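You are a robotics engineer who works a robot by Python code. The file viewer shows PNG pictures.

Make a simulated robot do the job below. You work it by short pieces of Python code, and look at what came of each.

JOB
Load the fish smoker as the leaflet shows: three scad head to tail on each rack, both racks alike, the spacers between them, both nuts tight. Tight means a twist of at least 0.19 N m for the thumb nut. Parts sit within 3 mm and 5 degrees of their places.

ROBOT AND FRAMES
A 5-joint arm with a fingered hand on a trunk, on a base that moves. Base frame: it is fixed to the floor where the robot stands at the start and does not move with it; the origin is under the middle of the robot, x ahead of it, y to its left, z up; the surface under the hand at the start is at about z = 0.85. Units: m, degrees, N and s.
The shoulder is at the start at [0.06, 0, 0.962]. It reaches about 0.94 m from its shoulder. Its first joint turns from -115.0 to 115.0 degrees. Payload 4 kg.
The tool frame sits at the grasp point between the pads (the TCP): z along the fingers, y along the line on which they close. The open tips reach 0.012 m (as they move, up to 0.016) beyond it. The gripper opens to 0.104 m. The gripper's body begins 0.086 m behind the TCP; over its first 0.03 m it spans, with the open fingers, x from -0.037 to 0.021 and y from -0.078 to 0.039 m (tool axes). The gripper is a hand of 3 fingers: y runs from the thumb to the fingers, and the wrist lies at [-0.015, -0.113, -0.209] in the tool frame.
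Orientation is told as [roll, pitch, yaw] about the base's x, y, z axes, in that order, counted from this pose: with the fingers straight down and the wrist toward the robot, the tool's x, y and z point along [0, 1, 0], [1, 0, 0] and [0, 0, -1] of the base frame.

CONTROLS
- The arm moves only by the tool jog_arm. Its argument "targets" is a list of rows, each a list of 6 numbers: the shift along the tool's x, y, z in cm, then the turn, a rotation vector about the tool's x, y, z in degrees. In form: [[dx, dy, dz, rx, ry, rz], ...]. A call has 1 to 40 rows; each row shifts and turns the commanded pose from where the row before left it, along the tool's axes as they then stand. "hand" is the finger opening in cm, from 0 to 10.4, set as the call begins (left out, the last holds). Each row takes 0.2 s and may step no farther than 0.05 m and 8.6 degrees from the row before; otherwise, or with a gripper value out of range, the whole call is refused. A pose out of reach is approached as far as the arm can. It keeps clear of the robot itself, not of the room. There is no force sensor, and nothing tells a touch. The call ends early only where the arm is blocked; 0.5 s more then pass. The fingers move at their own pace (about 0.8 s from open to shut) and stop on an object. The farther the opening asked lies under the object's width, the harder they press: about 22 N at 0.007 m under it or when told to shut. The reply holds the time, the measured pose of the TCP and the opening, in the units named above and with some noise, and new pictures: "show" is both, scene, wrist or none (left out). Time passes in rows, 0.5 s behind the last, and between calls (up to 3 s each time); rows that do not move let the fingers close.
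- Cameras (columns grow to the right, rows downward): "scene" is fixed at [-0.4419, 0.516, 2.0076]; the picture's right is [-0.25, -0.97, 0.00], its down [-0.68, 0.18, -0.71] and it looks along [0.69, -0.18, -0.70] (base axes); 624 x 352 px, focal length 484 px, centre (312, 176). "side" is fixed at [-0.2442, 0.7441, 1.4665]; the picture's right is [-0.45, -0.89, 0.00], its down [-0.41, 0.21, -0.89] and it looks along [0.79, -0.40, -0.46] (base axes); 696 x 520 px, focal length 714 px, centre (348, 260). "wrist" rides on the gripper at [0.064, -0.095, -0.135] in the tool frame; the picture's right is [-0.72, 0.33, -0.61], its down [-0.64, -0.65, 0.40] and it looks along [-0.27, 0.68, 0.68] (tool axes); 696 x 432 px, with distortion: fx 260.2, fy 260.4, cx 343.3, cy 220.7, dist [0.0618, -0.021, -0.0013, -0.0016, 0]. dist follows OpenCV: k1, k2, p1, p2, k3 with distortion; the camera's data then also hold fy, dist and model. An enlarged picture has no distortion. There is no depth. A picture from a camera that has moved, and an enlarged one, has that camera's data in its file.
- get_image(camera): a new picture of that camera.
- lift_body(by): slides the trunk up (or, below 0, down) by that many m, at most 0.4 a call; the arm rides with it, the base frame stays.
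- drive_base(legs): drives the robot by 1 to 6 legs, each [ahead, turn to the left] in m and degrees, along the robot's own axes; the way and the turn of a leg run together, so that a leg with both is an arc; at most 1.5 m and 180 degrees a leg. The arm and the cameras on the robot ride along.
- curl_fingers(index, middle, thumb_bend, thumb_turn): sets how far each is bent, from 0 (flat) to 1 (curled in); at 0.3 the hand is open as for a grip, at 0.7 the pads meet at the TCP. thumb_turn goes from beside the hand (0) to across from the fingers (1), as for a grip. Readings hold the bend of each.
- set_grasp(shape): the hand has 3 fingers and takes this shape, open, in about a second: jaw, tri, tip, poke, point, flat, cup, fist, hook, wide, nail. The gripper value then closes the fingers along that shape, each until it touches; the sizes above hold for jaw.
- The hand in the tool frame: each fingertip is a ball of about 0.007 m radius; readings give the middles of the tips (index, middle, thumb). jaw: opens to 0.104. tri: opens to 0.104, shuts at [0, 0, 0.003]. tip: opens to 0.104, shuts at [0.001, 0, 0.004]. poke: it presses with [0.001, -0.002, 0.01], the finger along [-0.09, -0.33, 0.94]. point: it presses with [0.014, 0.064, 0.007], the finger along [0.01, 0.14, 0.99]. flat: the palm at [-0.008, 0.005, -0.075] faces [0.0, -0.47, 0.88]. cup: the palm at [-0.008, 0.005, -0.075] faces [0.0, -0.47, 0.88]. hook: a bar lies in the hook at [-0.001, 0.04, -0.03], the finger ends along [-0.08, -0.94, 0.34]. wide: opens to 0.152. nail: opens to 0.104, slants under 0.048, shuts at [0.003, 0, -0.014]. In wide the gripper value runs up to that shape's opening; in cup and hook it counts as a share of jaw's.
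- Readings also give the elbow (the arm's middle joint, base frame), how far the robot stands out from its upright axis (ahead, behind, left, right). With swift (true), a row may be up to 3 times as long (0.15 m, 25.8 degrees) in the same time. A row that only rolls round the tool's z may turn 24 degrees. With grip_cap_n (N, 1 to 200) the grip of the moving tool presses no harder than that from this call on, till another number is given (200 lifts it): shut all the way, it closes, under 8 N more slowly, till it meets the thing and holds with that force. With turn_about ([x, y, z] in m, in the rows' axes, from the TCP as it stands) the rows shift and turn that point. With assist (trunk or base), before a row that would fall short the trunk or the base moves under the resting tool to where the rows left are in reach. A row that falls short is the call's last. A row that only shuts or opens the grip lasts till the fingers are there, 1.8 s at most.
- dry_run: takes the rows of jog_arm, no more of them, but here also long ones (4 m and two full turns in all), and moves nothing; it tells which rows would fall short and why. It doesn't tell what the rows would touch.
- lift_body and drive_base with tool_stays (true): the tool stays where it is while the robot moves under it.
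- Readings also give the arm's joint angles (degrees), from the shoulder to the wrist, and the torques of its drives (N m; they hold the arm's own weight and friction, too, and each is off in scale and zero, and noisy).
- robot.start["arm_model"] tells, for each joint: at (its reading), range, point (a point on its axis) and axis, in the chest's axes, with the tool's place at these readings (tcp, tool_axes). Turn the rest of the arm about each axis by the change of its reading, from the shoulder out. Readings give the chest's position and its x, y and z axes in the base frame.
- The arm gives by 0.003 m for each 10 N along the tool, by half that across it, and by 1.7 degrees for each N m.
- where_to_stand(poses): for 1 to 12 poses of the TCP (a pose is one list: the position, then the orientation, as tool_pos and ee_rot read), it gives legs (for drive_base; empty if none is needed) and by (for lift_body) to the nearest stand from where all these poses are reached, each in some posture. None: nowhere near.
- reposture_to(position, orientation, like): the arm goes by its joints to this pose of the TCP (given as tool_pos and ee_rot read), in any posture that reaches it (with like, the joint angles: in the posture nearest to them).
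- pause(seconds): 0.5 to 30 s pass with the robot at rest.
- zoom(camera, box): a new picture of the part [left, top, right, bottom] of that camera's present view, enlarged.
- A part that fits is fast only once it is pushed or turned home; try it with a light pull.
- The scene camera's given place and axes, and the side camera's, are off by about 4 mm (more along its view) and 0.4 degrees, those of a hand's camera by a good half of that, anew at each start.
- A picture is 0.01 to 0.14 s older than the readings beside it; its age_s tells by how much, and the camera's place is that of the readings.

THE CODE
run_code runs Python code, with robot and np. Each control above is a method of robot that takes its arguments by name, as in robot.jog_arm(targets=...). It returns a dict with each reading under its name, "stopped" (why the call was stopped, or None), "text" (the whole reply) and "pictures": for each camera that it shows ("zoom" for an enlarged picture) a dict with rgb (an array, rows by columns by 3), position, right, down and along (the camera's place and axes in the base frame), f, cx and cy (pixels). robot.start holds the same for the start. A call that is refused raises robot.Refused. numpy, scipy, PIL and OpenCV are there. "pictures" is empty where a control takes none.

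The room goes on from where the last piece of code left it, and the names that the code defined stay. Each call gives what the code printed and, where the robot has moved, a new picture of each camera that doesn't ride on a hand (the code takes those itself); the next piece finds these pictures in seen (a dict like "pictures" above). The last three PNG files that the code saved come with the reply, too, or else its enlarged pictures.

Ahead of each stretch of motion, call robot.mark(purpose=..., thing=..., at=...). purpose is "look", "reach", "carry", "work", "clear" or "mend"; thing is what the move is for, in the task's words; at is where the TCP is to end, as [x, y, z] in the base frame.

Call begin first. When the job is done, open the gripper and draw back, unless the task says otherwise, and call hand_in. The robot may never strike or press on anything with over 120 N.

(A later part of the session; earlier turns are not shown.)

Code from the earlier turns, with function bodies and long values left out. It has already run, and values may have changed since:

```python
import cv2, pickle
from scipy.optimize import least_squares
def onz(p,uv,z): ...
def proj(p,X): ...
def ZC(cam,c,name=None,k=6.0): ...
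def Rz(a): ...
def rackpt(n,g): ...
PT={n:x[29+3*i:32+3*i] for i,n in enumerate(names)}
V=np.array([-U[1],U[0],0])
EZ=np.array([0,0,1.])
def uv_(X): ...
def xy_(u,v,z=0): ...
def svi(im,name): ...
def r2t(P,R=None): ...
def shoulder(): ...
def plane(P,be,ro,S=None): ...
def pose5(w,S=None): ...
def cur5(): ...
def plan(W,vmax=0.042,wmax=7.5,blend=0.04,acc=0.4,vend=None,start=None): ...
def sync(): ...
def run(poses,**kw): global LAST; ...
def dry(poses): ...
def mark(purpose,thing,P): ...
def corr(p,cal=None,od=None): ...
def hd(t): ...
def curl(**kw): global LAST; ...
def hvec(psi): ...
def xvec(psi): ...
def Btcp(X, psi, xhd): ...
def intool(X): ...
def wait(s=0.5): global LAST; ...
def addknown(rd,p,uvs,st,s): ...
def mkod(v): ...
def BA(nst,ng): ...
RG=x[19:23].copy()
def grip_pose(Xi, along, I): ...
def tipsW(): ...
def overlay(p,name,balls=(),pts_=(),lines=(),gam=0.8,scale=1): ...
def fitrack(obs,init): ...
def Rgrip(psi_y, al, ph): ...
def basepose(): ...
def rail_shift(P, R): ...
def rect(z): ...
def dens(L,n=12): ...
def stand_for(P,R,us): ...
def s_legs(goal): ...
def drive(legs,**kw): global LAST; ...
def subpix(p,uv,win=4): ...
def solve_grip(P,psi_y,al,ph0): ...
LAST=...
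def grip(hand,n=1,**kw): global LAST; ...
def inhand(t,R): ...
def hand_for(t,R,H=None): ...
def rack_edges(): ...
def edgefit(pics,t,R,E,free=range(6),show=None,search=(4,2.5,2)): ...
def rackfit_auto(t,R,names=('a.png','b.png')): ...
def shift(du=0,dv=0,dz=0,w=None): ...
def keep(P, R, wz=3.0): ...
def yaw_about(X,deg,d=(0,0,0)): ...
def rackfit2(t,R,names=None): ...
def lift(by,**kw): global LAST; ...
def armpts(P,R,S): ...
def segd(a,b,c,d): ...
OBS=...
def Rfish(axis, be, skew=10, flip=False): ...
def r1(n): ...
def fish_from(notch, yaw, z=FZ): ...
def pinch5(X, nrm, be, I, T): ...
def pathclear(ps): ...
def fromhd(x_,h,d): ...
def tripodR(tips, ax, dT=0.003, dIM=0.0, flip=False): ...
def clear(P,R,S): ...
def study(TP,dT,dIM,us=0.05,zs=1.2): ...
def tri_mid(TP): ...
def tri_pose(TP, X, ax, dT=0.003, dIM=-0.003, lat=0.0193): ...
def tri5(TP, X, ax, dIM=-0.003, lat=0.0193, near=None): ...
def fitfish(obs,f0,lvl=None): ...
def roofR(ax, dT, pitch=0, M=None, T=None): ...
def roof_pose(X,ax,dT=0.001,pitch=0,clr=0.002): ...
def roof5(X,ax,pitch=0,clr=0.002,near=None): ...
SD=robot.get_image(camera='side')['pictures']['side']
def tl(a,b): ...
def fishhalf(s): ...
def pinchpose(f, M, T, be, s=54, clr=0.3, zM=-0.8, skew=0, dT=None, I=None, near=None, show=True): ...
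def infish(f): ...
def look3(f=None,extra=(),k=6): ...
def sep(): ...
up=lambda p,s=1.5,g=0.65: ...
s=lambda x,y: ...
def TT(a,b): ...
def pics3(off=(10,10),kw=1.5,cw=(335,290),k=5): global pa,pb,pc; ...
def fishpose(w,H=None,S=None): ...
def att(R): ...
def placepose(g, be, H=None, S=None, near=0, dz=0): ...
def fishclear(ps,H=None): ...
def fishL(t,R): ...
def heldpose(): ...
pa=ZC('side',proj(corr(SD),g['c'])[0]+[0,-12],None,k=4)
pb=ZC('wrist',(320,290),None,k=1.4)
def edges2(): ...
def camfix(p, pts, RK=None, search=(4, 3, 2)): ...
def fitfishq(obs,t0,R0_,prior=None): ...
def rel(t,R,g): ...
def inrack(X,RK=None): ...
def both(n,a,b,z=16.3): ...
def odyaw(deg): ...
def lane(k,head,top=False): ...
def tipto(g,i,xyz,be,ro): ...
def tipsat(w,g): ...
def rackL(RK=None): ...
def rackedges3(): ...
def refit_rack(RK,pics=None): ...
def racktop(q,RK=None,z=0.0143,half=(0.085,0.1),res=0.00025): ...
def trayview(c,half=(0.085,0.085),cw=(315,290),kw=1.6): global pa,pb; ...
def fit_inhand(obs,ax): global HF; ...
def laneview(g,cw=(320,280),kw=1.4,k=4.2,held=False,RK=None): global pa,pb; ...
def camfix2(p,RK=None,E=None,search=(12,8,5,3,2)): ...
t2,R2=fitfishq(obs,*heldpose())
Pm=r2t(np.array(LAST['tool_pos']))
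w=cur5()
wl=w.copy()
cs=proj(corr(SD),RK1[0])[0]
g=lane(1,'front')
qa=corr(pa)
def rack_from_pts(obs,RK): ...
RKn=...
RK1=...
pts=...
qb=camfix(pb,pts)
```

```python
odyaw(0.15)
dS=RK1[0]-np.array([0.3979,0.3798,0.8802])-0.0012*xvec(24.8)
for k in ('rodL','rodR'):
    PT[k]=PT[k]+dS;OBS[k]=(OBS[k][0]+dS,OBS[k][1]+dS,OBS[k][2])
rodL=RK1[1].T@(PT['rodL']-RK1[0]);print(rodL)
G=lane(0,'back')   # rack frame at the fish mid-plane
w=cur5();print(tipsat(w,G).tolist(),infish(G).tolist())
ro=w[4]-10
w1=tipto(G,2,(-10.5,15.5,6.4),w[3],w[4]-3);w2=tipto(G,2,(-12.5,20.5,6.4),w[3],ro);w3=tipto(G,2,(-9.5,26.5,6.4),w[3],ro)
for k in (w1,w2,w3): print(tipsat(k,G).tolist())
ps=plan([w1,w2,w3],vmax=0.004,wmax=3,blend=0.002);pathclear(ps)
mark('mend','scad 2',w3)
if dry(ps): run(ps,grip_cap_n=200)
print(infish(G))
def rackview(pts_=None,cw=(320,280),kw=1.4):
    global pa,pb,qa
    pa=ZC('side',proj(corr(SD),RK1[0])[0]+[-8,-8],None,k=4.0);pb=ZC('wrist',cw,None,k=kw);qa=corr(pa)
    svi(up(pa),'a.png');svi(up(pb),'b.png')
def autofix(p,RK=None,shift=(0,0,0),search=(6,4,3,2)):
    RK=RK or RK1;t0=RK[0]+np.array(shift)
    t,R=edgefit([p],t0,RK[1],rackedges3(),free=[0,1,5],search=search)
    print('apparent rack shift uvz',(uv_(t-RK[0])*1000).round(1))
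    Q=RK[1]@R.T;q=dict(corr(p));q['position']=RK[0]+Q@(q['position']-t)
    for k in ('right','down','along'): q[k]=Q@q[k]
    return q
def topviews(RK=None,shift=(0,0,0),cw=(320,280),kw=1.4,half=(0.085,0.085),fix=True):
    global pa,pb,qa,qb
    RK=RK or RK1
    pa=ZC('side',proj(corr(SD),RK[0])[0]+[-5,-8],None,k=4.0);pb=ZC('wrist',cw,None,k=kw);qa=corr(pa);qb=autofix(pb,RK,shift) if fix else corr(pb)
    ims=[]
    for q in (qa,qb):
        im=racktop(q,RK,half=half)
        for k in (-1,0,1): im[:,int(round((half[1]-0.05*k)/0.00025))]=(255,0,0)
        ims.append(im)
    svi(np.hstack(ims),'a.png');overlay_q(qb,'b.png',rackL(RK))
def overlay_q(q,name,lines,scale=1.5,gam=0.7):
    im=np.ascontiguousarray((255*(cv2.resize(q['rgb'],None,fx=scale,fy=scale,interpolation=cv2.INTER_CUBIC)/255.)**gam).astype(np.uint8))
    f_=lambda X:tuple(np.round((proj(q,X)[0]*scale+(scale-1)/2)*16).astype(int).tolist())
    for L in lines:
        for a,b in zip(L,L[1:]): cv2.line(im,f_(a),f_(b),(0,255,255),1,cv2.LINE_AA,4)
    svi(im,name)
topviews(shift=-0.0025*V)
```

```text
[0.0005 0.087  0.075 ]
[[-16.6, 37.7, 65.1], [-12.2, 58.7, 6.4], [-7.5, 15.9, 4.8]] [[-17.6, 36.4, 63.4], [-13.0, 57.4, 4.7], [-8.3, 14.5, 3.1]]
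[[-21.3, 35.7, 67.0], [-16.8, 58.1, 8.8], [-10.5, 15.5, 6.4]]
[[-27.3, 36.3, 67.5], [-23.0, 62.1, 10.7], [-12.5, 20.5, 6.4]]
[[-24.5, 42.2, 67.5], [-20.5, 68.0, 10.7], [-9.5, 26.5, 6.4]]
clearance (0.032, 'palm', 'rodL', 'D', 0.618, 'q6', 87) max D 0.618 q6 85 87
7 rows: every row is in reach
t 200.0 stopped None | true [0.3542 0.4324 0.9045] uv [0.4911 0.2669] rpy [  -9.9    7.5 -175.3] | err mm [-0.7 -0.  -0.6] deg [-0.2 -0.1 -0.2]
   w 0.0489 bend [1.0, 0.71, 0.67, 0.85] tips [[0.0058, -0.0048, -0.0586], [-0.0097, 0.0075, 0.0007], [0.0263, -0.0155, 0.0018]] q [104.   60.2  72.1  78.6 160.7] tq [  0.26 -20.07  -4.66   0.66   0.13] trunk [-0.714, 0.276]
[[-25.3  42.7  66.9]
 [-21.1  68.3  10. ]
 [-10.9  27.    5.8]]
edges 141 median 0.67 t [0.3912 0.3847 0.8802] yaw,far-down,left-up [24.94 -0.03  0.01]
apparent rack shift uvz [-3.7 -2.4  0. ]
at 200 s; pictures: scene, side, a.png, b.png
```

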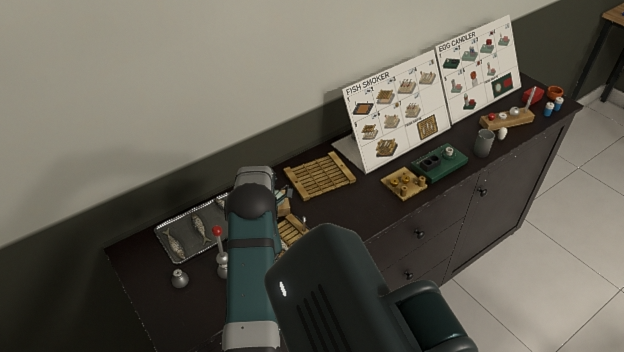

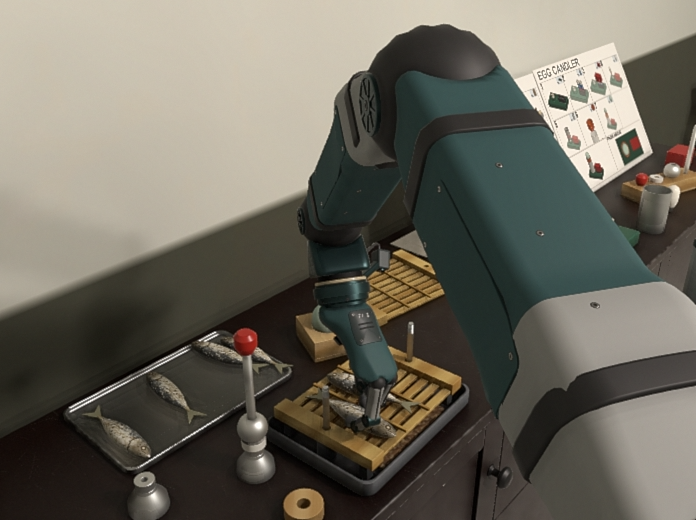

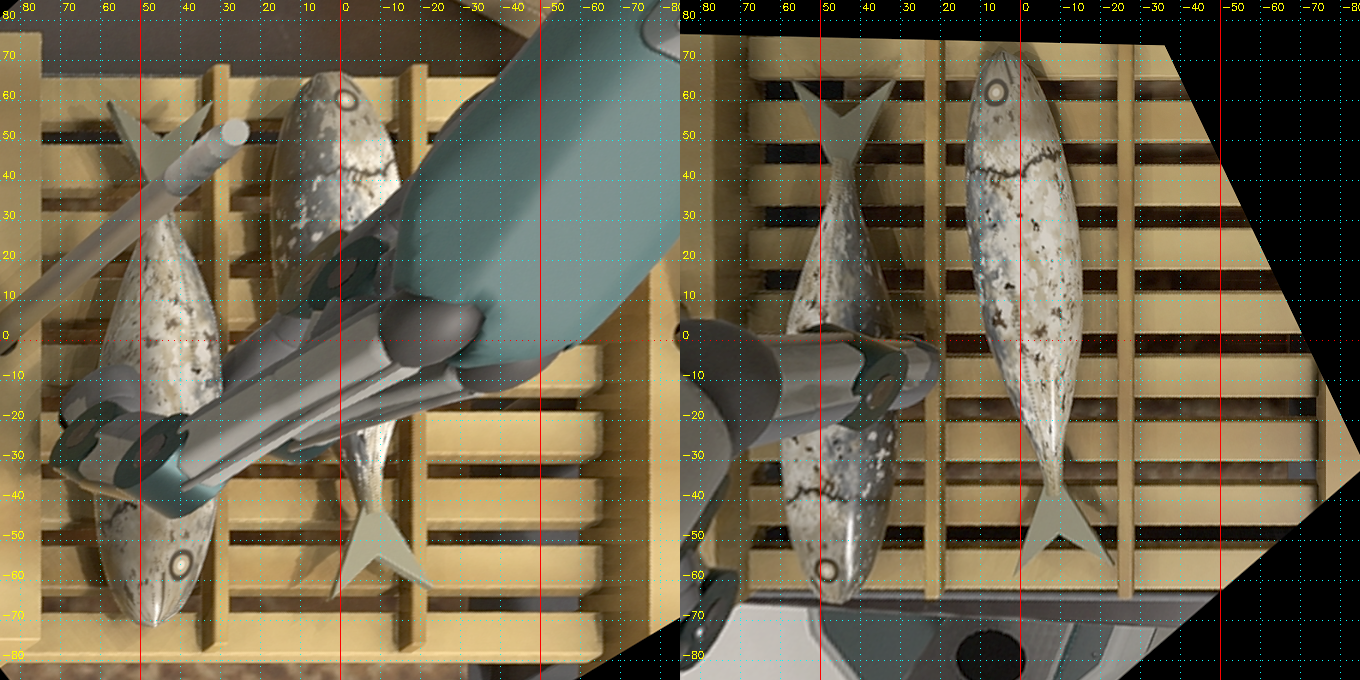

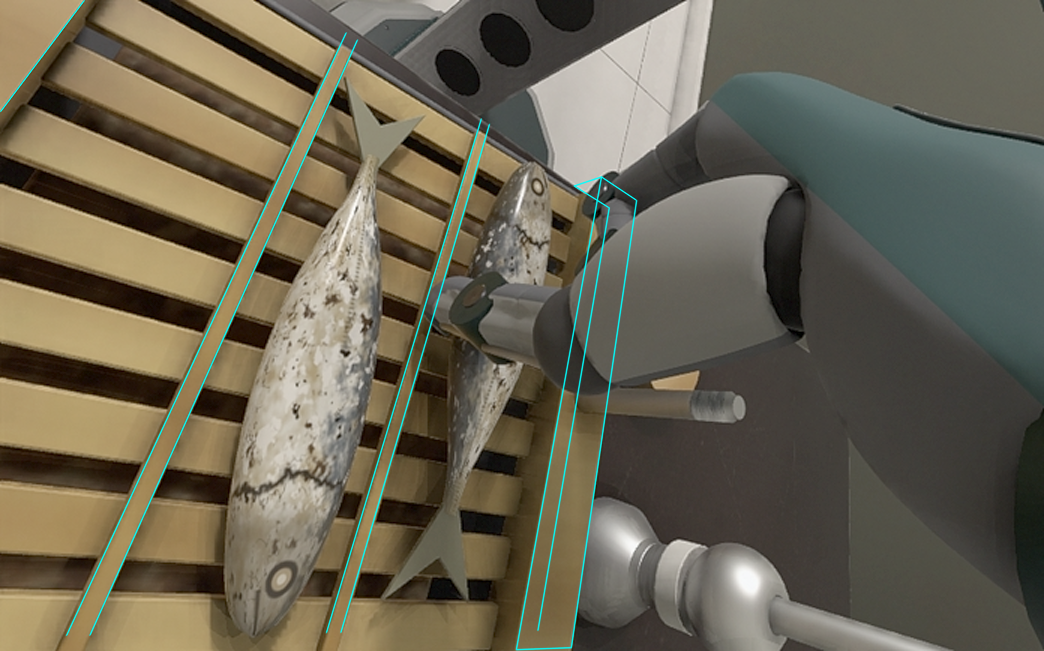

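```python
w=cur5();ro=w[4]
w1=tipto(G,2,(-12.5,24.5,6.4),w[3],ro);w2=tipto(G,2,(-19.3,24.8,6.4),w[3],ro);w3=tipto(G,2,(-19,30.2,6.4),w[3],ro)
ps=plan([w1,w2,w3],vmax=0.004,wmax=3,blend=0.002);pathclear(ps)
if dry(ps): run(ps)
print(infish(G));topviews(fix=False)
```

```text
clearance (0.04, 'palm', 'rodL', 'D', 0.606, 'q6', 85) max D 0.606 q6 83 85
6 rows: every row is in reach
t 201.6 stopped None | true [0.3444 0.4331 0.9046] uv [0.4823 0.2713] rpy [ -10.     7.5 -175.4] | err mm [-1.2  1.2 -0.6] deg [-0.1 -0.1 -0. ]
   w 0.0486 bend [1.0, 0.71, 0.67, 0.85] tips [[0.0058, -0.0048, -0.0586], [-0.0097, 0.0075, 0.0007], [0.0263, -0.0155, 0.0018]] q [104.3  58.7  75.1  77.1 160.4] tq [ -0.2  -19.18  -4.81   0.67   0.08] trunk [-0.714, 0.276]
[[-33.9  47.4  66.9]
 [-29.7  73.1  10.1]
 [-19.6  31.8   5.8]]
at 202 s; pictures: scene, side, a.png, b.png
```

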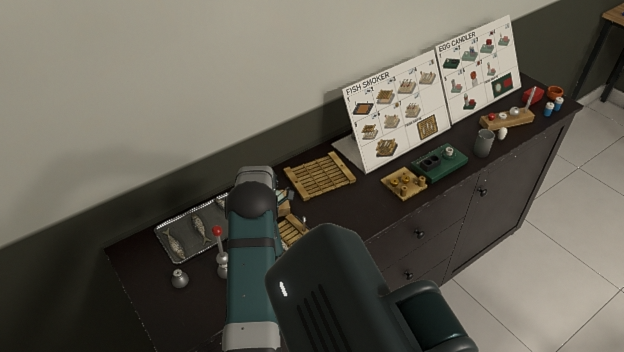

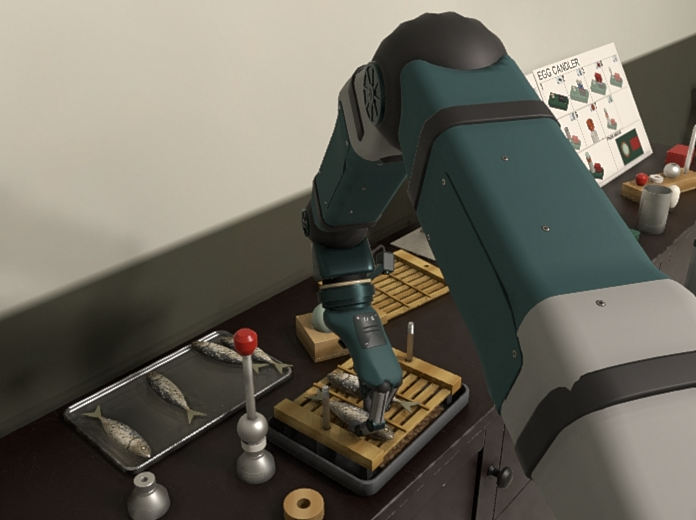

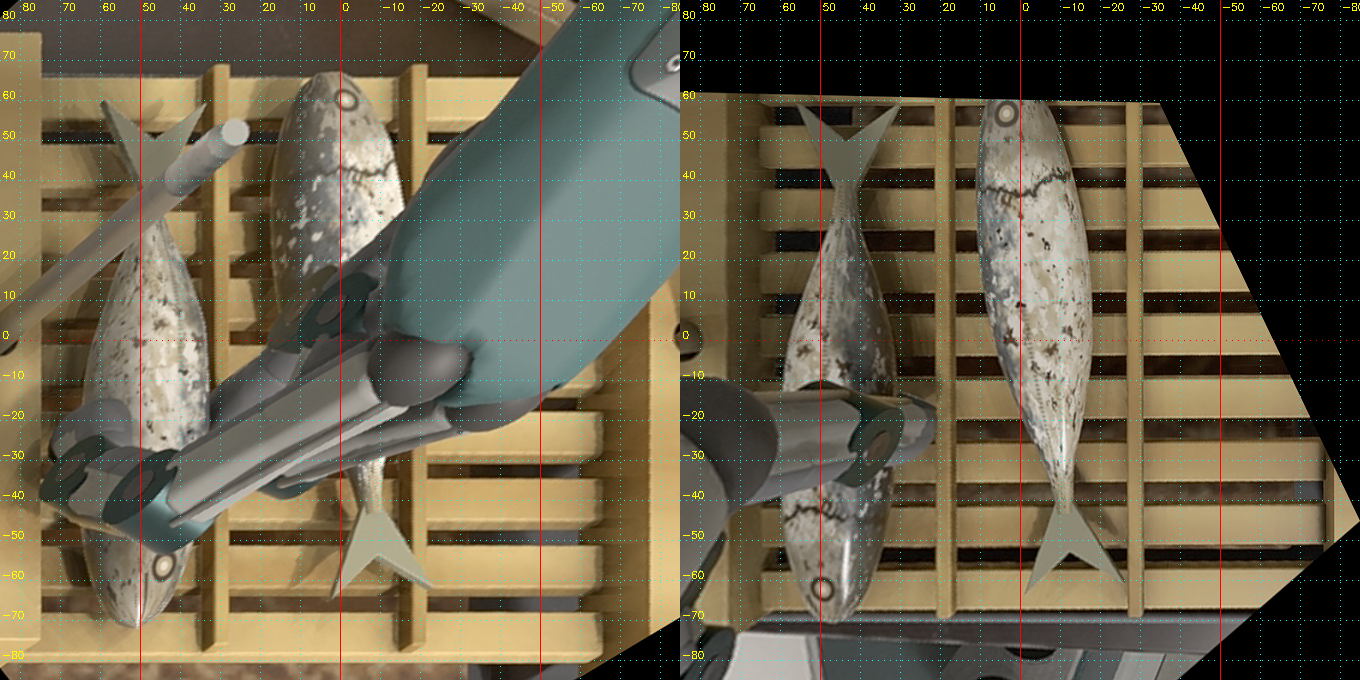

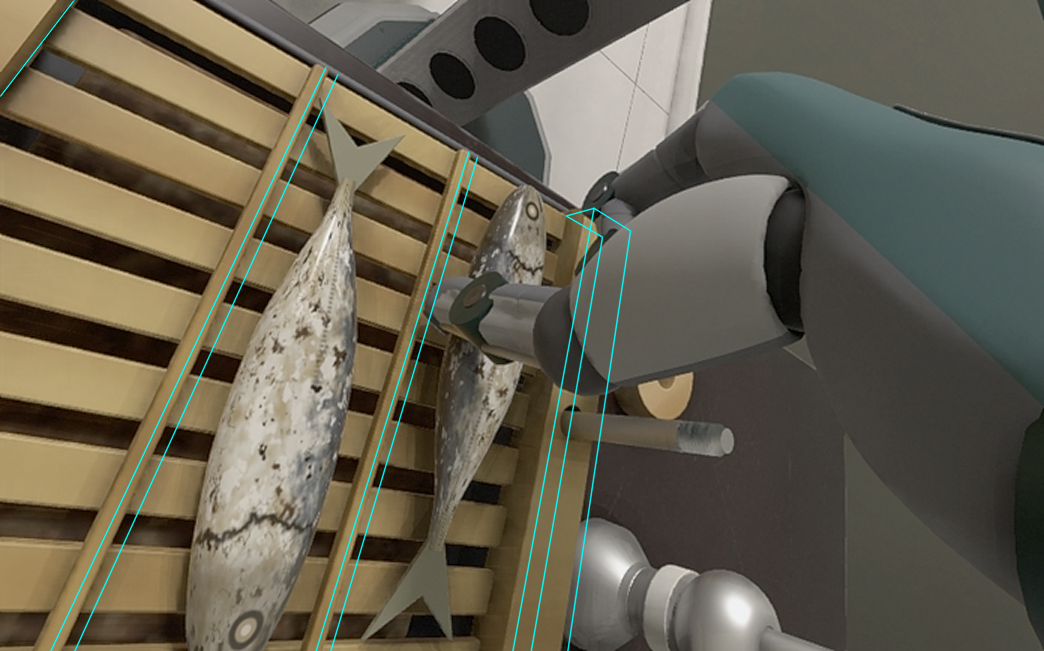

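```python
w=cur5();ro=w[4]-5
w1=tipto(G,2,(-11,32.8,6.4),w[3],ro)
ps=plan([w1],vmax=0.003,wmax=3)
if dry(ps): run(ps)
print(infish(G))
W=[tipto(G,2,(-13,29.5,8),w[3],ro),tipto(G,2,(-30,30,26),w[3],ro),tipto(G,2,(-82,49.5,24),w[3],ro),tipto(G,2,(-84,49.8,4.2),w[3],ro),tipto(G,2,(-76.5,49.8,4.2),w[3],ro)]
ps=plan(W,vmax=0.016,wmax=3,blend=0.006,vend=0.1);pathclear(ps);print(tipsat(W[-1],G))
if dry(ps): run(ps)
print(infish(G));topviews(fix=False,cw=(320,300),kw=1.3)
```

```text
5 rows: every row is in reach
t 203.0 stopped None | true [0.3494 0.4352 0.9065] uv [0.4877 0.2713] rpy [ -12.5    8.3 -171.4] | err mm [-0.5 -0.8  0.4] deg [-0.  -0.1 -0.1]
   w 0.0486 bend [1.0, 0.71, 0.67, 0.85] tips [[0.0058, -0.0048, -0.0586], [-0.0097, 0.0075, 0.0007], [0.0263, -0.0155, 0.0018]] q [104.1  59.2  74.   77.7 155.5] tq [ -0.04 -19.37  -5.02   0.56   0.12] trunk [-0.714, 0.276]
[[-28.9  44.5  68. ]
 [-25.2  72.5  12.3]
 [-11.9  32.3   6.9]]
clearance (0.042, 'thumb', 'rodL', 'D', 0.6, 'q6', 84) max D 0.6 q6 74 84
[[-92.8  62.7  65.4]
 [-87.8  90.6   9.7]
 [-76.5  49.8   4.2]]
13 rows: every row is in reach
t 205.9 stopped None | true [0.2848 0.4251 0.904 ] uv [0.4241 0.2863] rpy [ -12.8    7.9 -174.3] | err mm [0.3 0.2 0.1] deg [0.2 0.3 0. ]
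   w 0.0486 bend [1.0, 0.71, 0.67, 0.85] tips [[0.0058, -0.0048, -0.0586], [-0.0097, 0.0075, 0.0007], [0.0263, -0.0155, 0.0018]] q [107.1  51.6  90.7  69.  155.3] tq [  0.   -17.71  -4.26   0.58   0.06] trunk [-0.714, 0.276]
[[-92.3  62.4  65.5]
 [-87.5  90.7   9.9]
 [-76.2  49.9   4.1]]
at 206 s; pictures: scene, side, a.png, b.png
```

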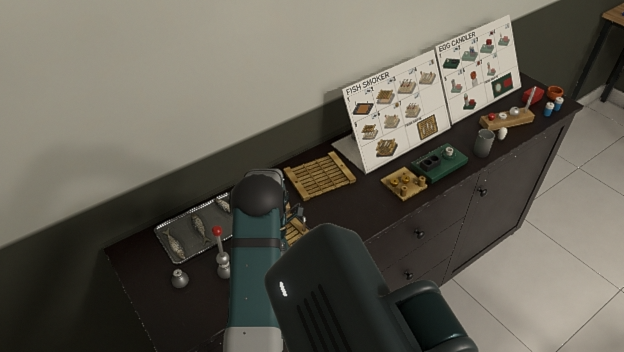

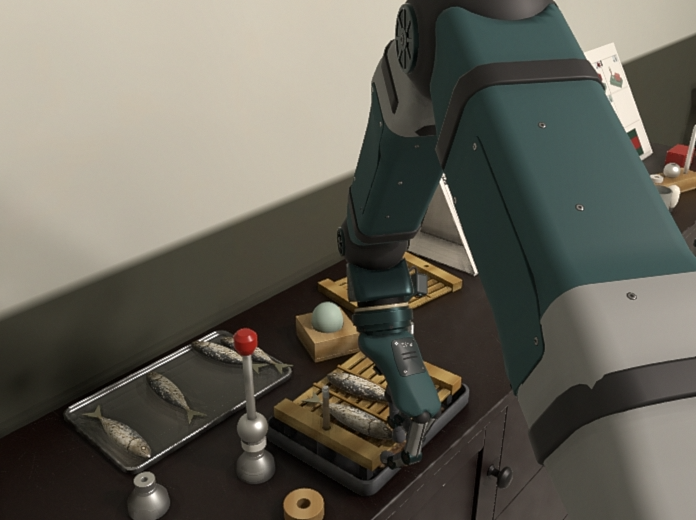

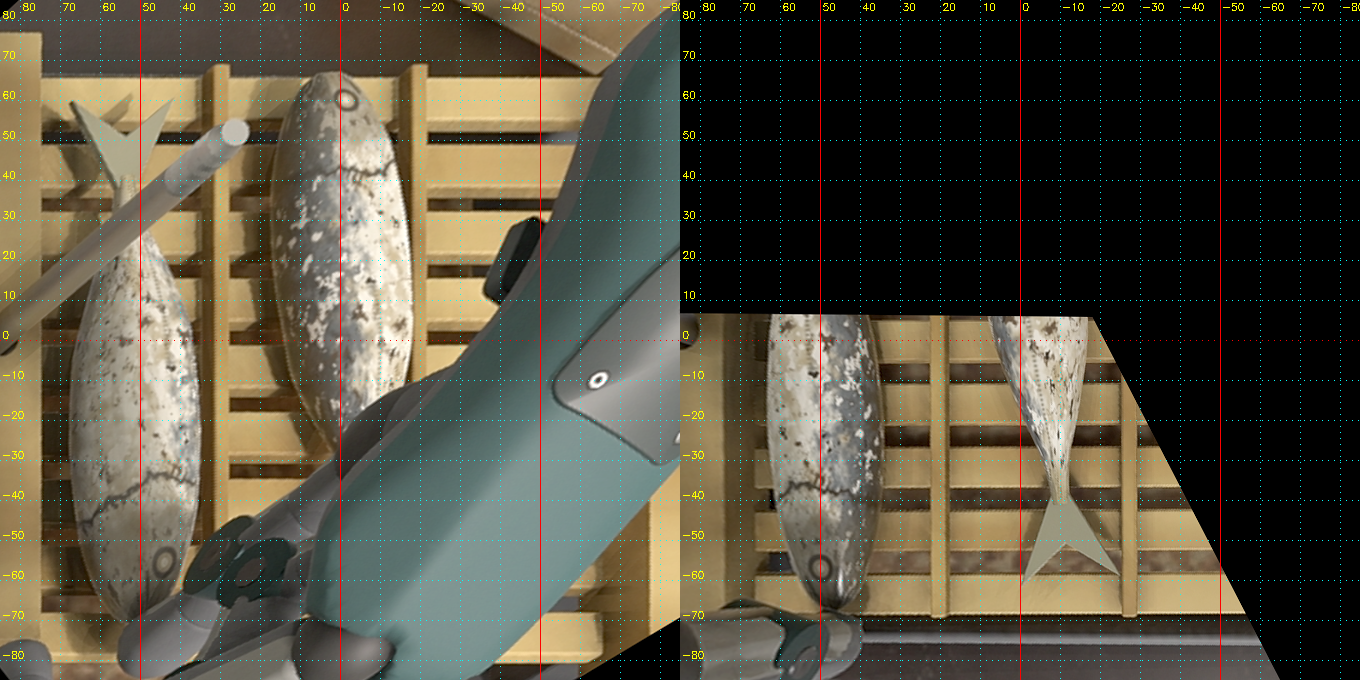

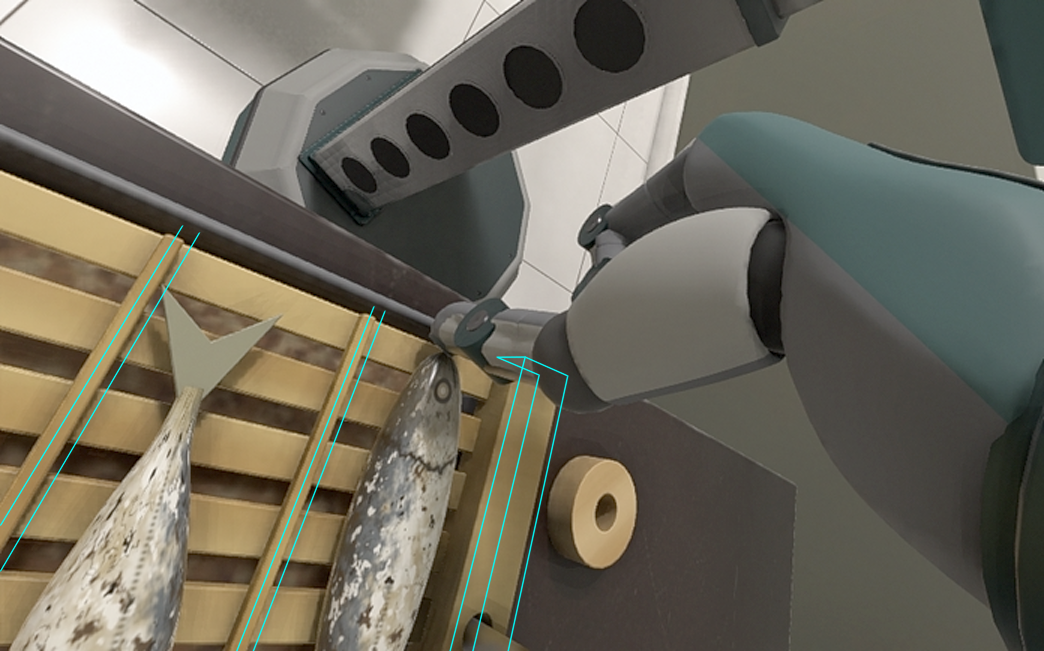

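```python
W=[tipto(G,2,(-76.8,47.6,4.2),w[3],ro),tipto(G,2,(-70,48.6,4.2),w[3],ro)]
ps=plan(W,vmax=0.003,wmax=3,blend=0.001)
if dry(ps): run(ps)
print(infish(G));topviews(fix=False,cw=(320,300),kw=1.3)
```

```text
5 rows: every row is in reach
t 207.3 stopped None | true [0.2899 0.4254 0.9032] uv [0.4289 0.2847] rpy [ -12.6    8.3 -173.8] | err mm [-0.9 -1.  -0.7] deg [ 0.1 -0.1  0.1]
   w 0.0486 bend [1.0, 0.71, 0.67, 0.85] tips [[0.0058, -0.0048, -0.0586], [-0.0097, 0.0075, 0.0007], [0.0263, -0.0155, 0.0018]] q [106.7  51.9  89.9  69.1 155.2] tq [ -0.07 -17.4   -4.4    0.65   0.13] trunk [-0.714, 0.276]
[[-87.7  60.9  64.7]
 [-82.8  88.8   9. ]
 [-71.2  48.1   3.5]]
at 207 s; pictures: scene, side, a.png, b.png
```

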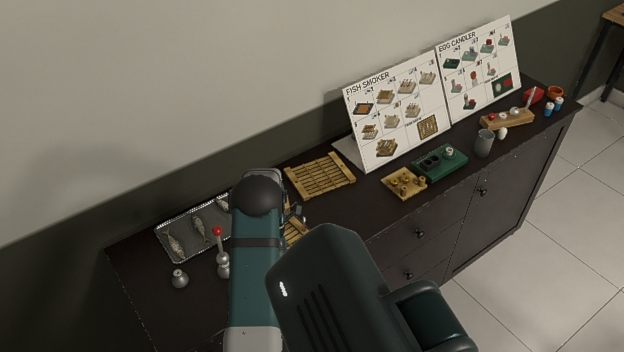

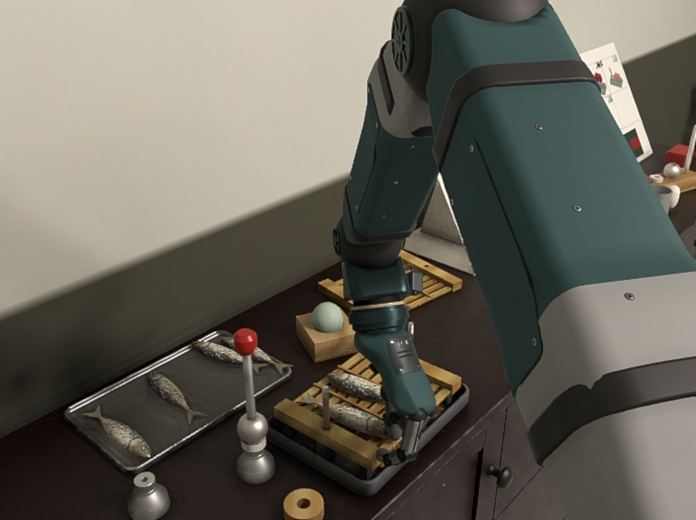

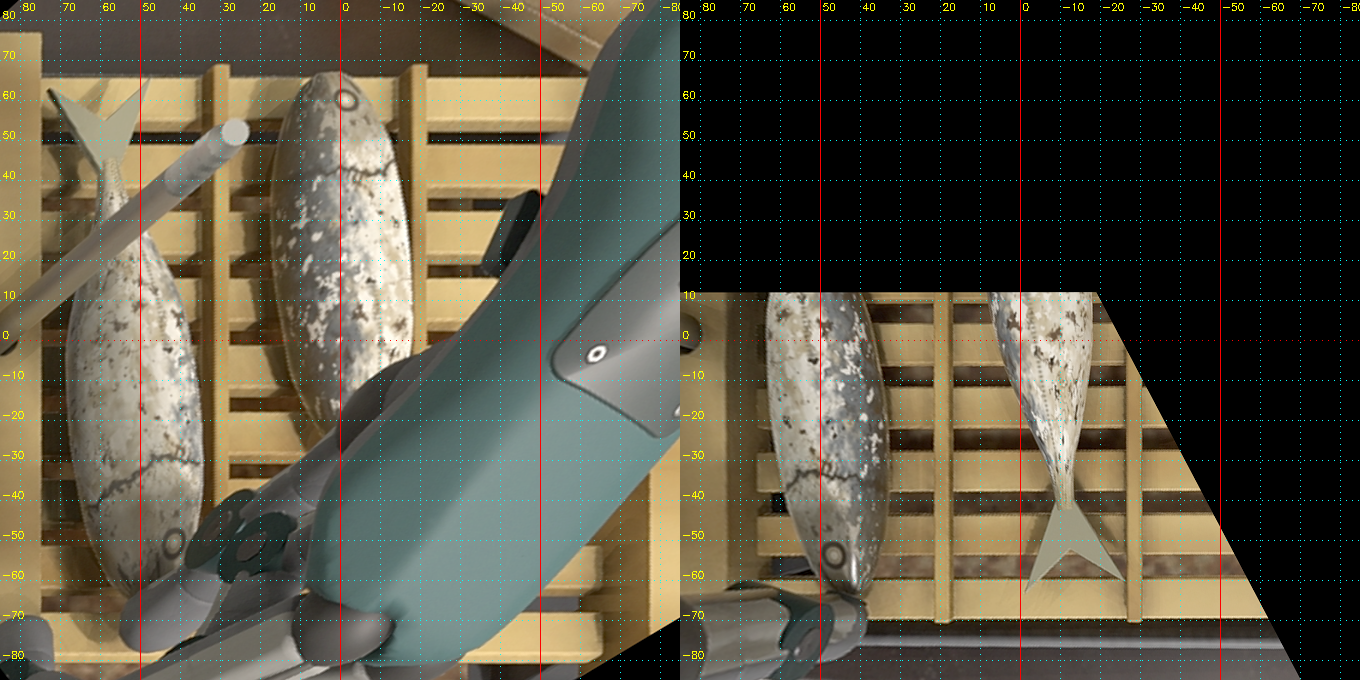

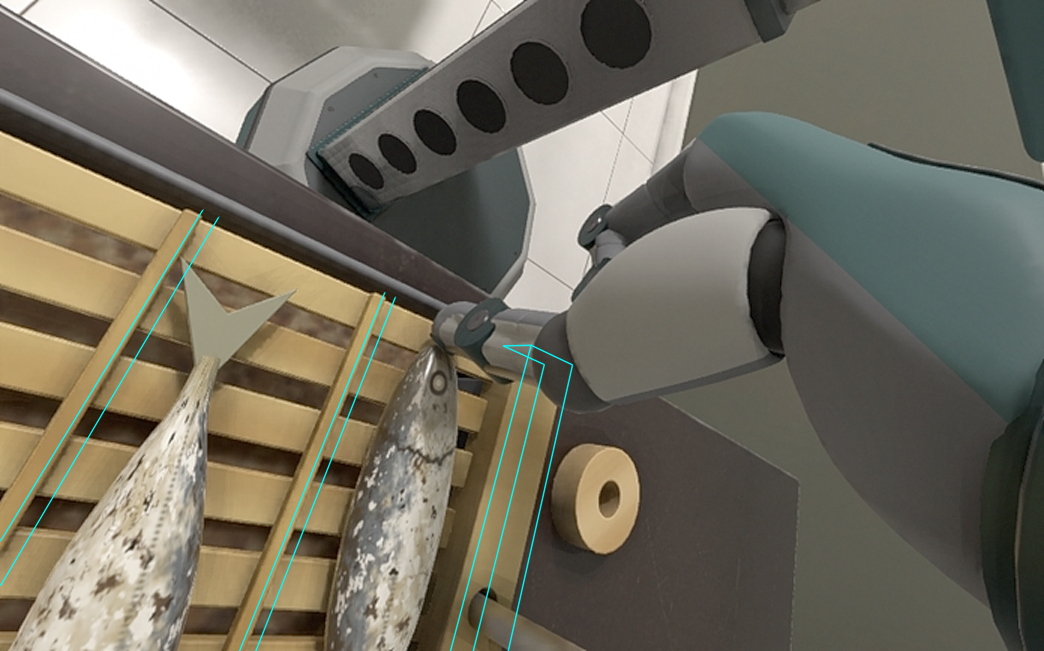

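```python
def tipto2(g,i,xyz,be,dT,ro0=0):
    def e(v): t=tipsat_(tipto(g,i,xyz,be,v[0]),g);return [t[2,2]-t[1,2]-dT]
    return tipto(g,i,xyz,be,least_squares(e,[ro0],diff_step=None).x[0])
def tipsat_(w,g):
    P,R=pose5(w);return (P+np.array(LAST['fingertips'])@R.T-g['c'])@Rz(g['ax'])*1000
def q1of(w): return round(float(basepose()[2]-plane(w[:3],w[3],w[4])),1)
wA=tipto2(G,1,(-13,-25.5,4.3),25,3.0,1.0);wB=tipto(G,1,(-13,-17.3,4.3),25,wA[4])
print(wA,tipsat(wA,G).tolist(),q1of(wA),tipsat(wB,G).tolist())
w=cur5()
W=[tipto(G,2,(-76,48,8),w[3],w[4]),np.r_[xy_(0.45,0.27,0.975),-25,140],np.r_[xy_(0.505,0.225,0.985),18,15],wA+[0,0,0.045,0,0],wA+[0,0,0.012,0,0]]
ps=plan(W,vmax=0.03,wmax=8,blend=0.03);pathclear(ps);mark('mend','scad 4',wB);ok=dry(ps)
```

```text
[ 0.3883  0.371   0.9009 25.     -2.6888] [[-1.9, -13.0, 64.5], [-13.0, -25.5, 4.3], [-7.0, 16.7, 7.3]] 111.3 [[-2.1, -4.7, 64.5], [-13.0, -17.3, 4.3], [-7.4, 25.0, 7.3]]
clearance (0.04, 'palm', 'rodR', 'D', 0.497, 'q6', 15) max D 0.542 q6 15 77
24 rows: every row is in reach
at 207 s; pictures: scene, side
```

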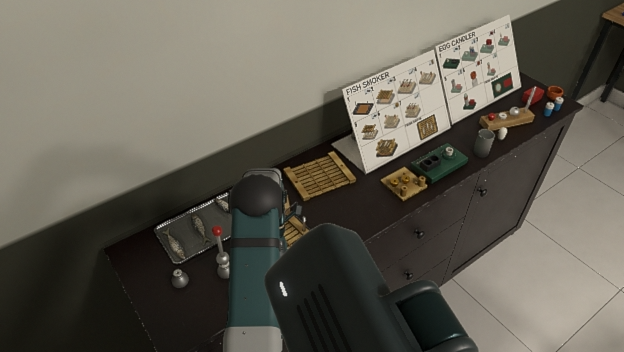

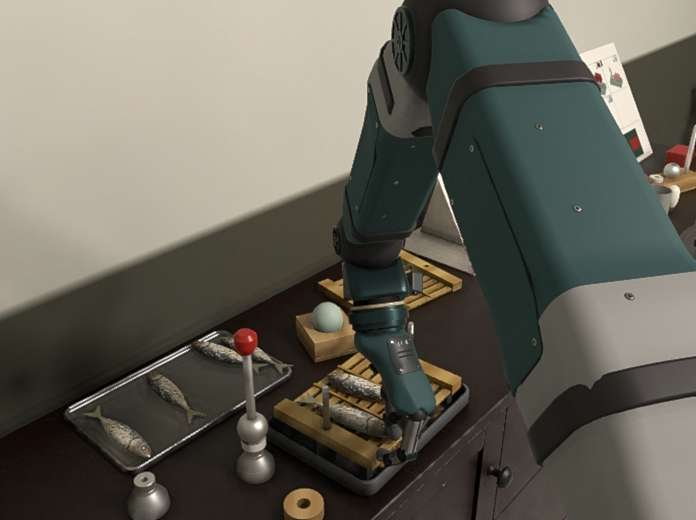

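```python
run(ps)
wB=tipto(G,1,(-13,-18.3,4.3),25,wA[4])
run(plan([wA,wB],vmax=0.006,blend=0.002,vend=0.1));print(infish(G));topviews(fix=False,cw=(320,280),kw=1.3)
```

```text
t 212.5 stopped None | true [0.3871 0.3693 0.9138] uv [0.4977 0.1961] rpy [ -1.2  12.2 -15.9] | err mm [-1.2 -1.7  0.9] deg [ 0.   0.2 -0.1]
   w 0.0486 bend [1.0, 0.71, 0.67, 0.85] tips [[0.0058, -0.0048, -0.0586], [-0.0097, 0.0075, 0.0007], [0.0263, -0.0155, 0.0018]] q [111.4  44.7 101.4   9.   -2.9] tq [  0.14 -17.52  -4.4   -0.45   0.16] trunk [-0.714, 0.276]
t 214.6 stopped None | true [0.3837 0.3772 0.9009] uv [0.4976 0.2047] rpy [ -1.2  12.1 -15.5] | err mm [-1.5 -0.3  0. ] deg [-0.   0.1 -0.2]
   w 0.0486 bend [1.0, 0.71, 0.67, 0.85] tips [[0.0058, -0.0048, -0.0586], [-0.0097, 0.0075, 0.0007], [0.0263, -0.0155, 0.0018]] q [110.7  45.8 102.3   7.   -2.7] tq [  0.07 -17.99  -4.29  -0.45   0.08] trunk [-0.714, 0.276]
[[ -3.5  -5.4  64.6]
 [-14.6 -18.    4.3]
 [ -8.7  24.3   7.3]]
at 215 s; pictures: scene, side, a.png, b.png
```

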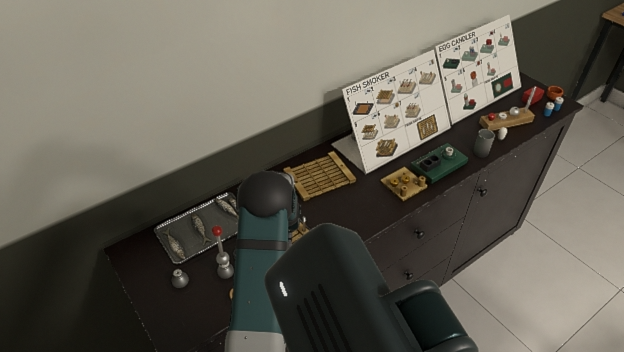

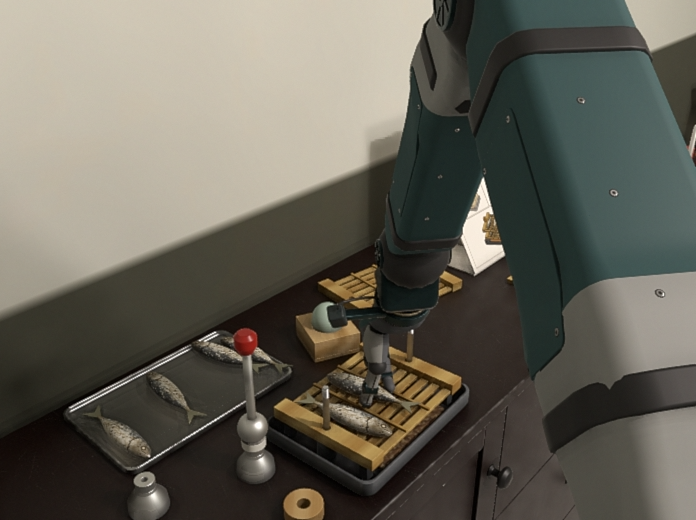

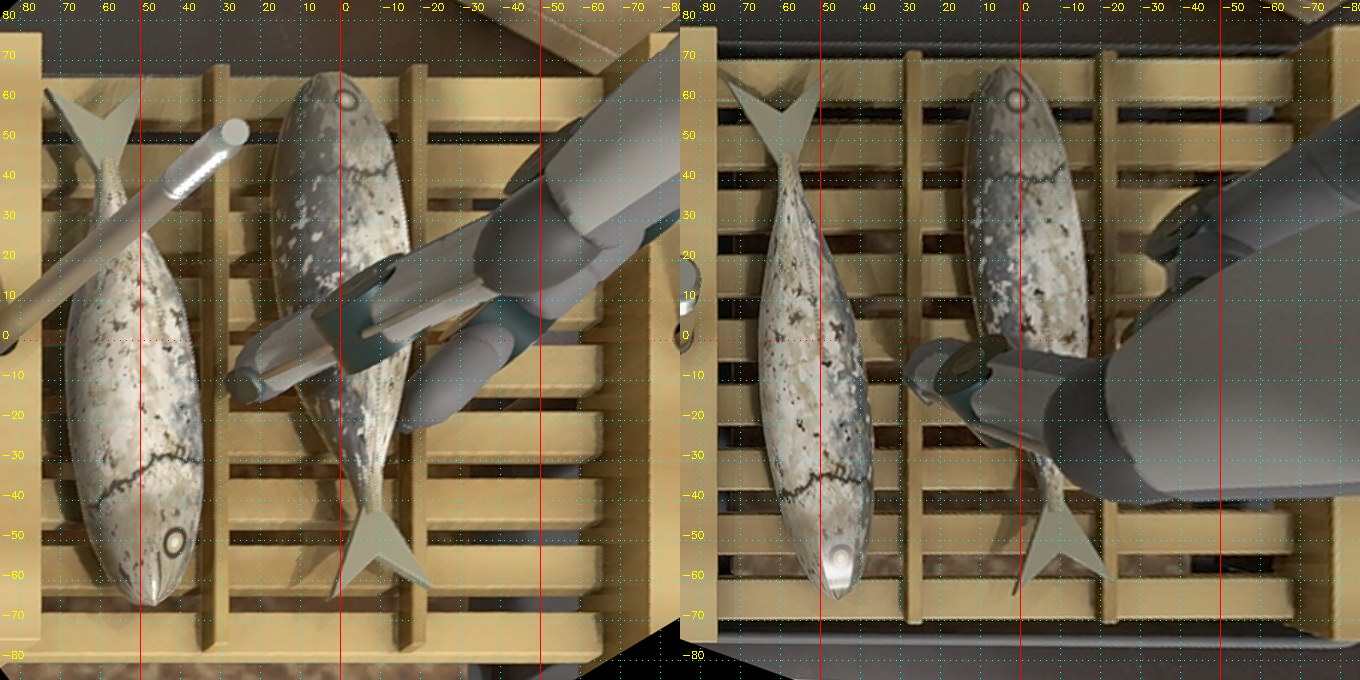

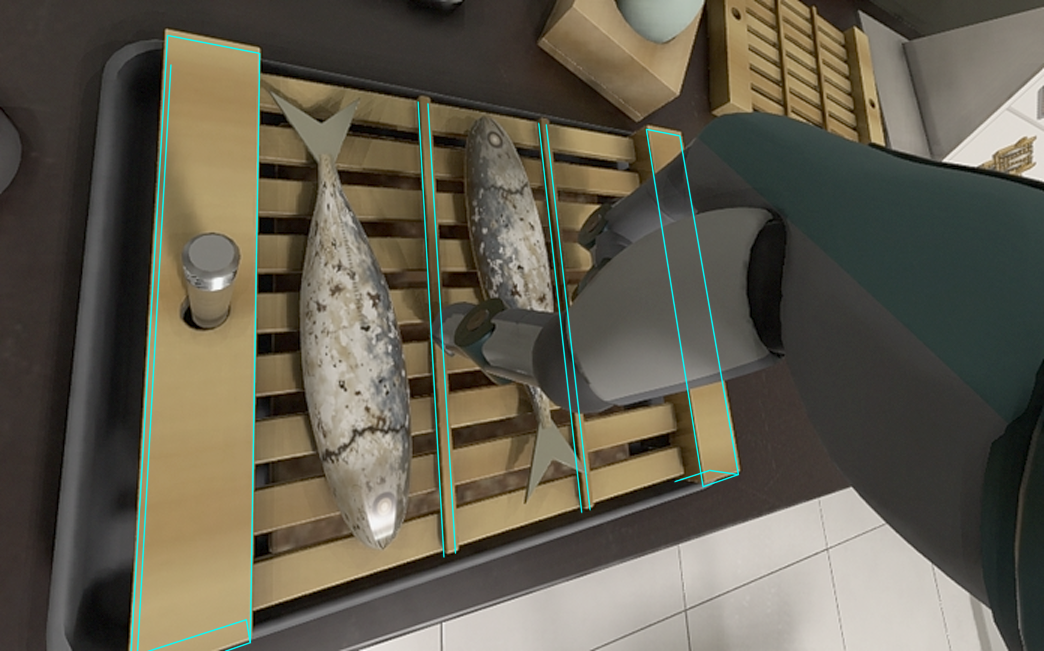

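```python
wB=tipto(G,1,(-12,-14,3.8),25,wA[4])
run(plan([wB],vmax=0.003));print(infish(G));topviews(fix=False,cw=(320,280),kw=1.3)
```

```text
t 215.6 stopped None | true [0.384  0.3814 0.8997] uv [0.4994 0.2085] rpy [ -1.3  12.2 -14.9] | err mm [-0.2 -0.4 -0.7] deg [-0.1  0.2 -0. ]
   w 0.0486 bend [1.0, 0.71, 0.67, 0.85] tips [[0.0058, -0.0048, -0.0586], [-0.0097, 0.0075, 0.0007], [0.0263, -0.0155, 0.0018]] q [110.3  45.8 102.7   6.7  -2.8] tq [ -0.1  -16.8   -4.03  -0.46   0.12] trunk [-0.714, 0.276]
[[ -1.3  -1.6  63.3]
 [-12.4 -14.3   3.1]
 [ -7.   28.    6.1]]
at 216 s; pictures: scene, side, a.png, b.png
```

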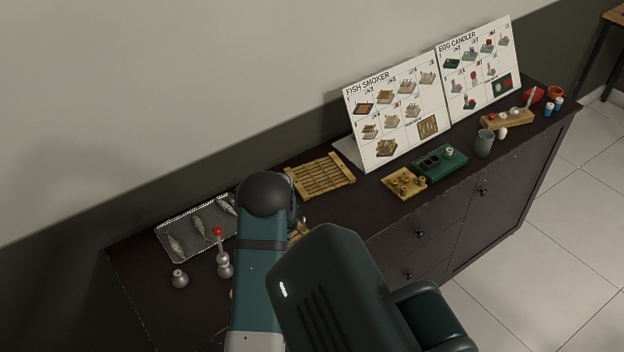

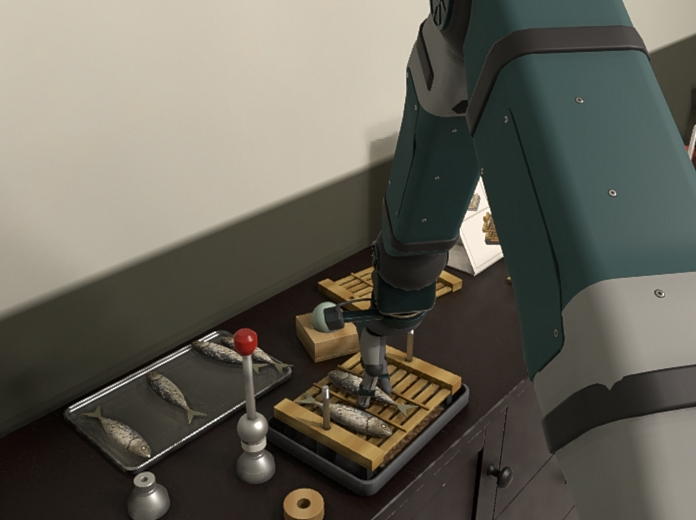

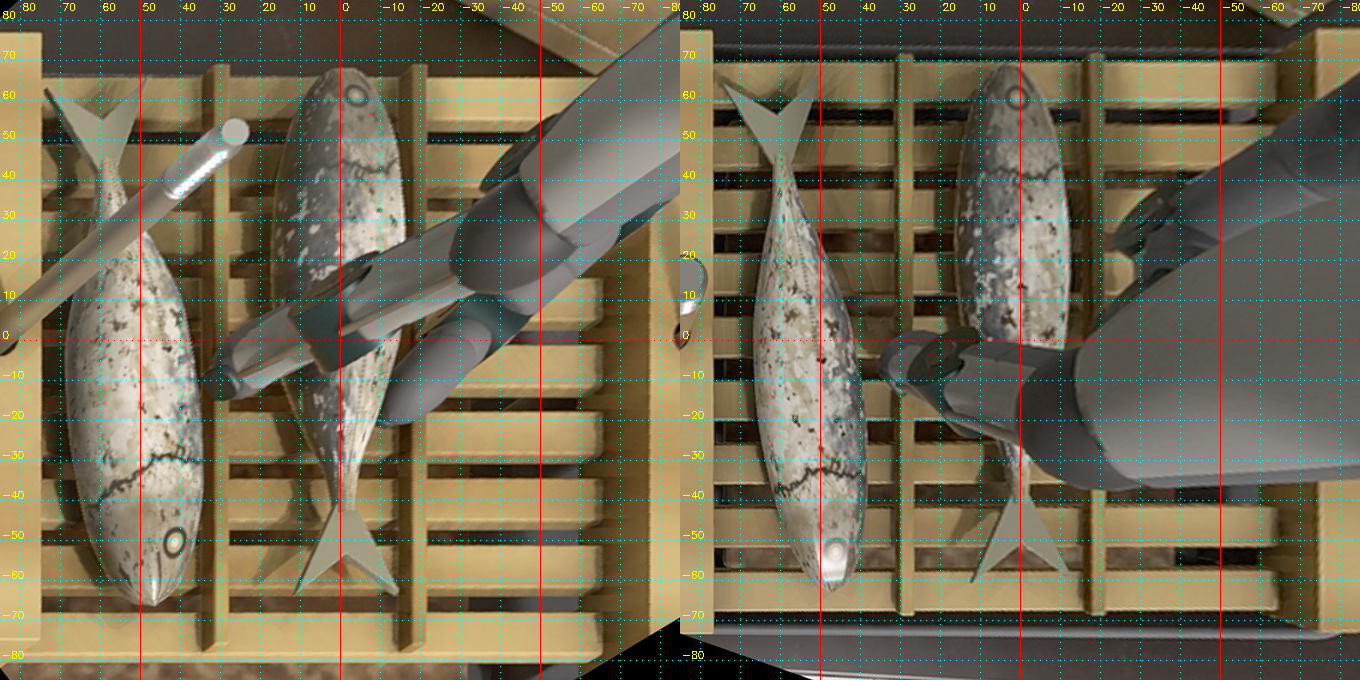

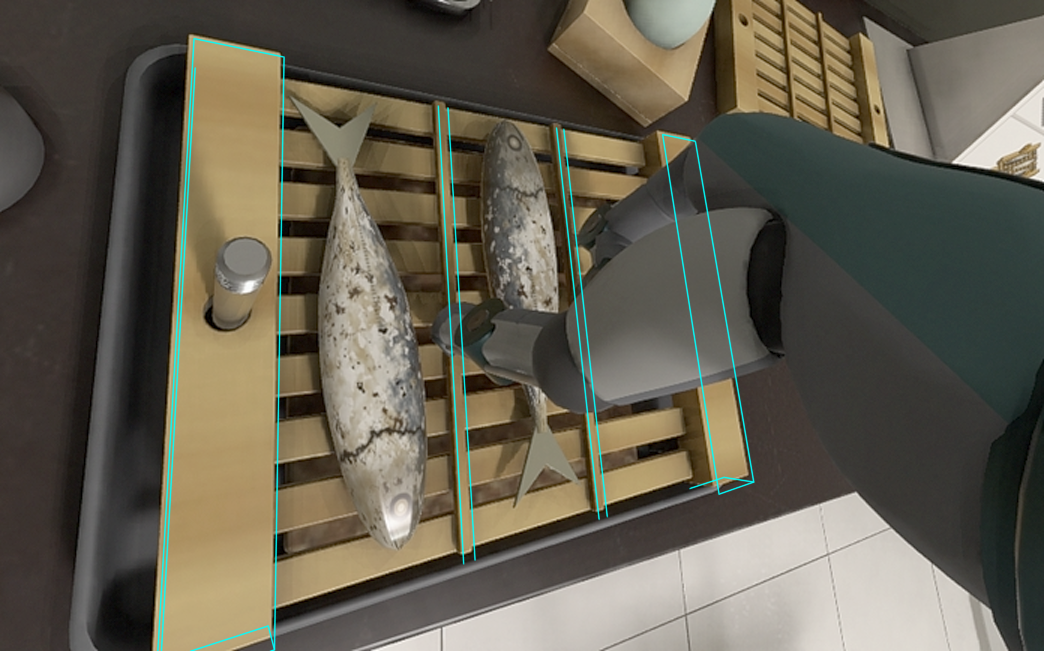

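```python
wA=tipto2(G,1,(32,68.3,2.8),25,7.0,5.0);wB=tipto(G,1,(31,60.5,2.8),25,wA[4])
print(wA,tipsat(wA,G).tolist(),tipsat(wB,G).tolist())
w=cur5();w0=w.copy();w0[:3]+=-0.002*xvec(24.8)+0.003*EZ
W=[w0,w0+[0,0,0.03,0,0],wA+[0,0,0.028,0,0],wA,wB]
ps=plan(W[:3]+[wA+[0,0,0.006,0,0]],vmax=0.022,blend=0.012);pathclear(ps)
S=shoulder()
print('thumb MCP to rod',min(segd(P+R@np.array([0.017,-0.038,-0.053]),P+R@np.array([0.021,-0.026,-0.019]),*OBS['rodL'][:2]) for P,R in ps)-0.017)
print('middle to rod',min(segd(P+R@np.array([-0.01,0.007,0.0]),P+R@np.array([-0.01,0.033,-0.03]),*OBS['rodL'][:2]) for P,R in ps)-0.013)
print('thumb tip to rod',min(segd(P+R@np.array([0.026,-0.0155,0.002]),P+R@np.array([0.021,-0.026,-0.019]),*OBS['rodL'][:2]) for P,R in ps)-0.013)
```

```text
[ 0.3905  0.475   0.9004 25.     11.8482] [[39.6, 75.1, 64.5], [32.0, 68.3, 2.8], [40.3, 109.6, 9.8]] [[38.7, 67.2, 64.5], [31.0, 60.5, 2.8], [39.8, 101.7, 9.8]]
clearance (0.014, 'cam', 'pinhead', 'D', 0.476, 'q6', 11) max D 0.492 q6 11 16
thumb MCP to rod 0.0017795594045618736
middle to rod 0.023258392070506603
thumb tip to rod 0.005772208803503596
at 216 s; pictures: none, as the robot has not moved
```

```python
def fingclear(ps,names=('rodL','rodR')):
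    t=np.array(LAST['fingertips']);T=t[2];M=t[1]
    IP=T+[-0.005,-0.0115,-0.0205];MCP=np.array([0.012+0.2*(T[0]-0.012)+0.002,-0.038,-0.053])
    caps={'Ttip':(T,IP,0.009),'Tprox':(IP,MCP,0.0105),'Tmcp':(MCP,np.array([0.008,-0.028,-0.092]),0.0135),'Mtip':(M,M+[0,0.010,-0.011],0.008),'Mmid':(M+[0,0.010,-0.011],np.array([-0.012,0.035,-0.029]),0.009),'Mprox':(np.array([-0.012,0.035,-0.029]),np.array([-0.014,0.03,-0.08]),0.011),'I':(np.array([0.006,0.008,-0.035]),np.array([0.008,0.03,-0.08]),0.011)}
    r=min((round(float(segd(P+R@a,P+R@b,*OBS[n][:2])-r_-OBS[n][2]),4),k,n) for P,R in ps for k,(a,b,r_) in caps.items() for n in names);print('finger clearance',r)
W=[w0,w0+[0,0,0.028,0,0],tipto(G,1,(44,15,32),25,wA[4]/2),tipto(G,1,(41,68.3,30),25,wA[4]),wA+[0,0,0.008,0,0],wA]
ps=plan(W,vmax=0.022,blend=0.012,vend=0.2);pathclear(ps);fingclear(ps);ps2=[pose5(wB)];pathclear(ps2);fingclear(ps2);ok=dry(ps)
```

```text
clearance (0.01, 'cam', 'pinhead', 'D', 0.477, 'q6', 10) max D 0.511 q6 10 18
finger clearance (0.0139, 'Tmcp', 'rodL')
clearance (0.008, 'cam', 'pinhead', 'D', 0.48, 'q6', 11) max D 0.48 q6 11 11
finger clearance (0.0094, 'Tmcp', 'rodL')
11 rows: every row is in reach
at 216 s; pictures: scene, side
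```

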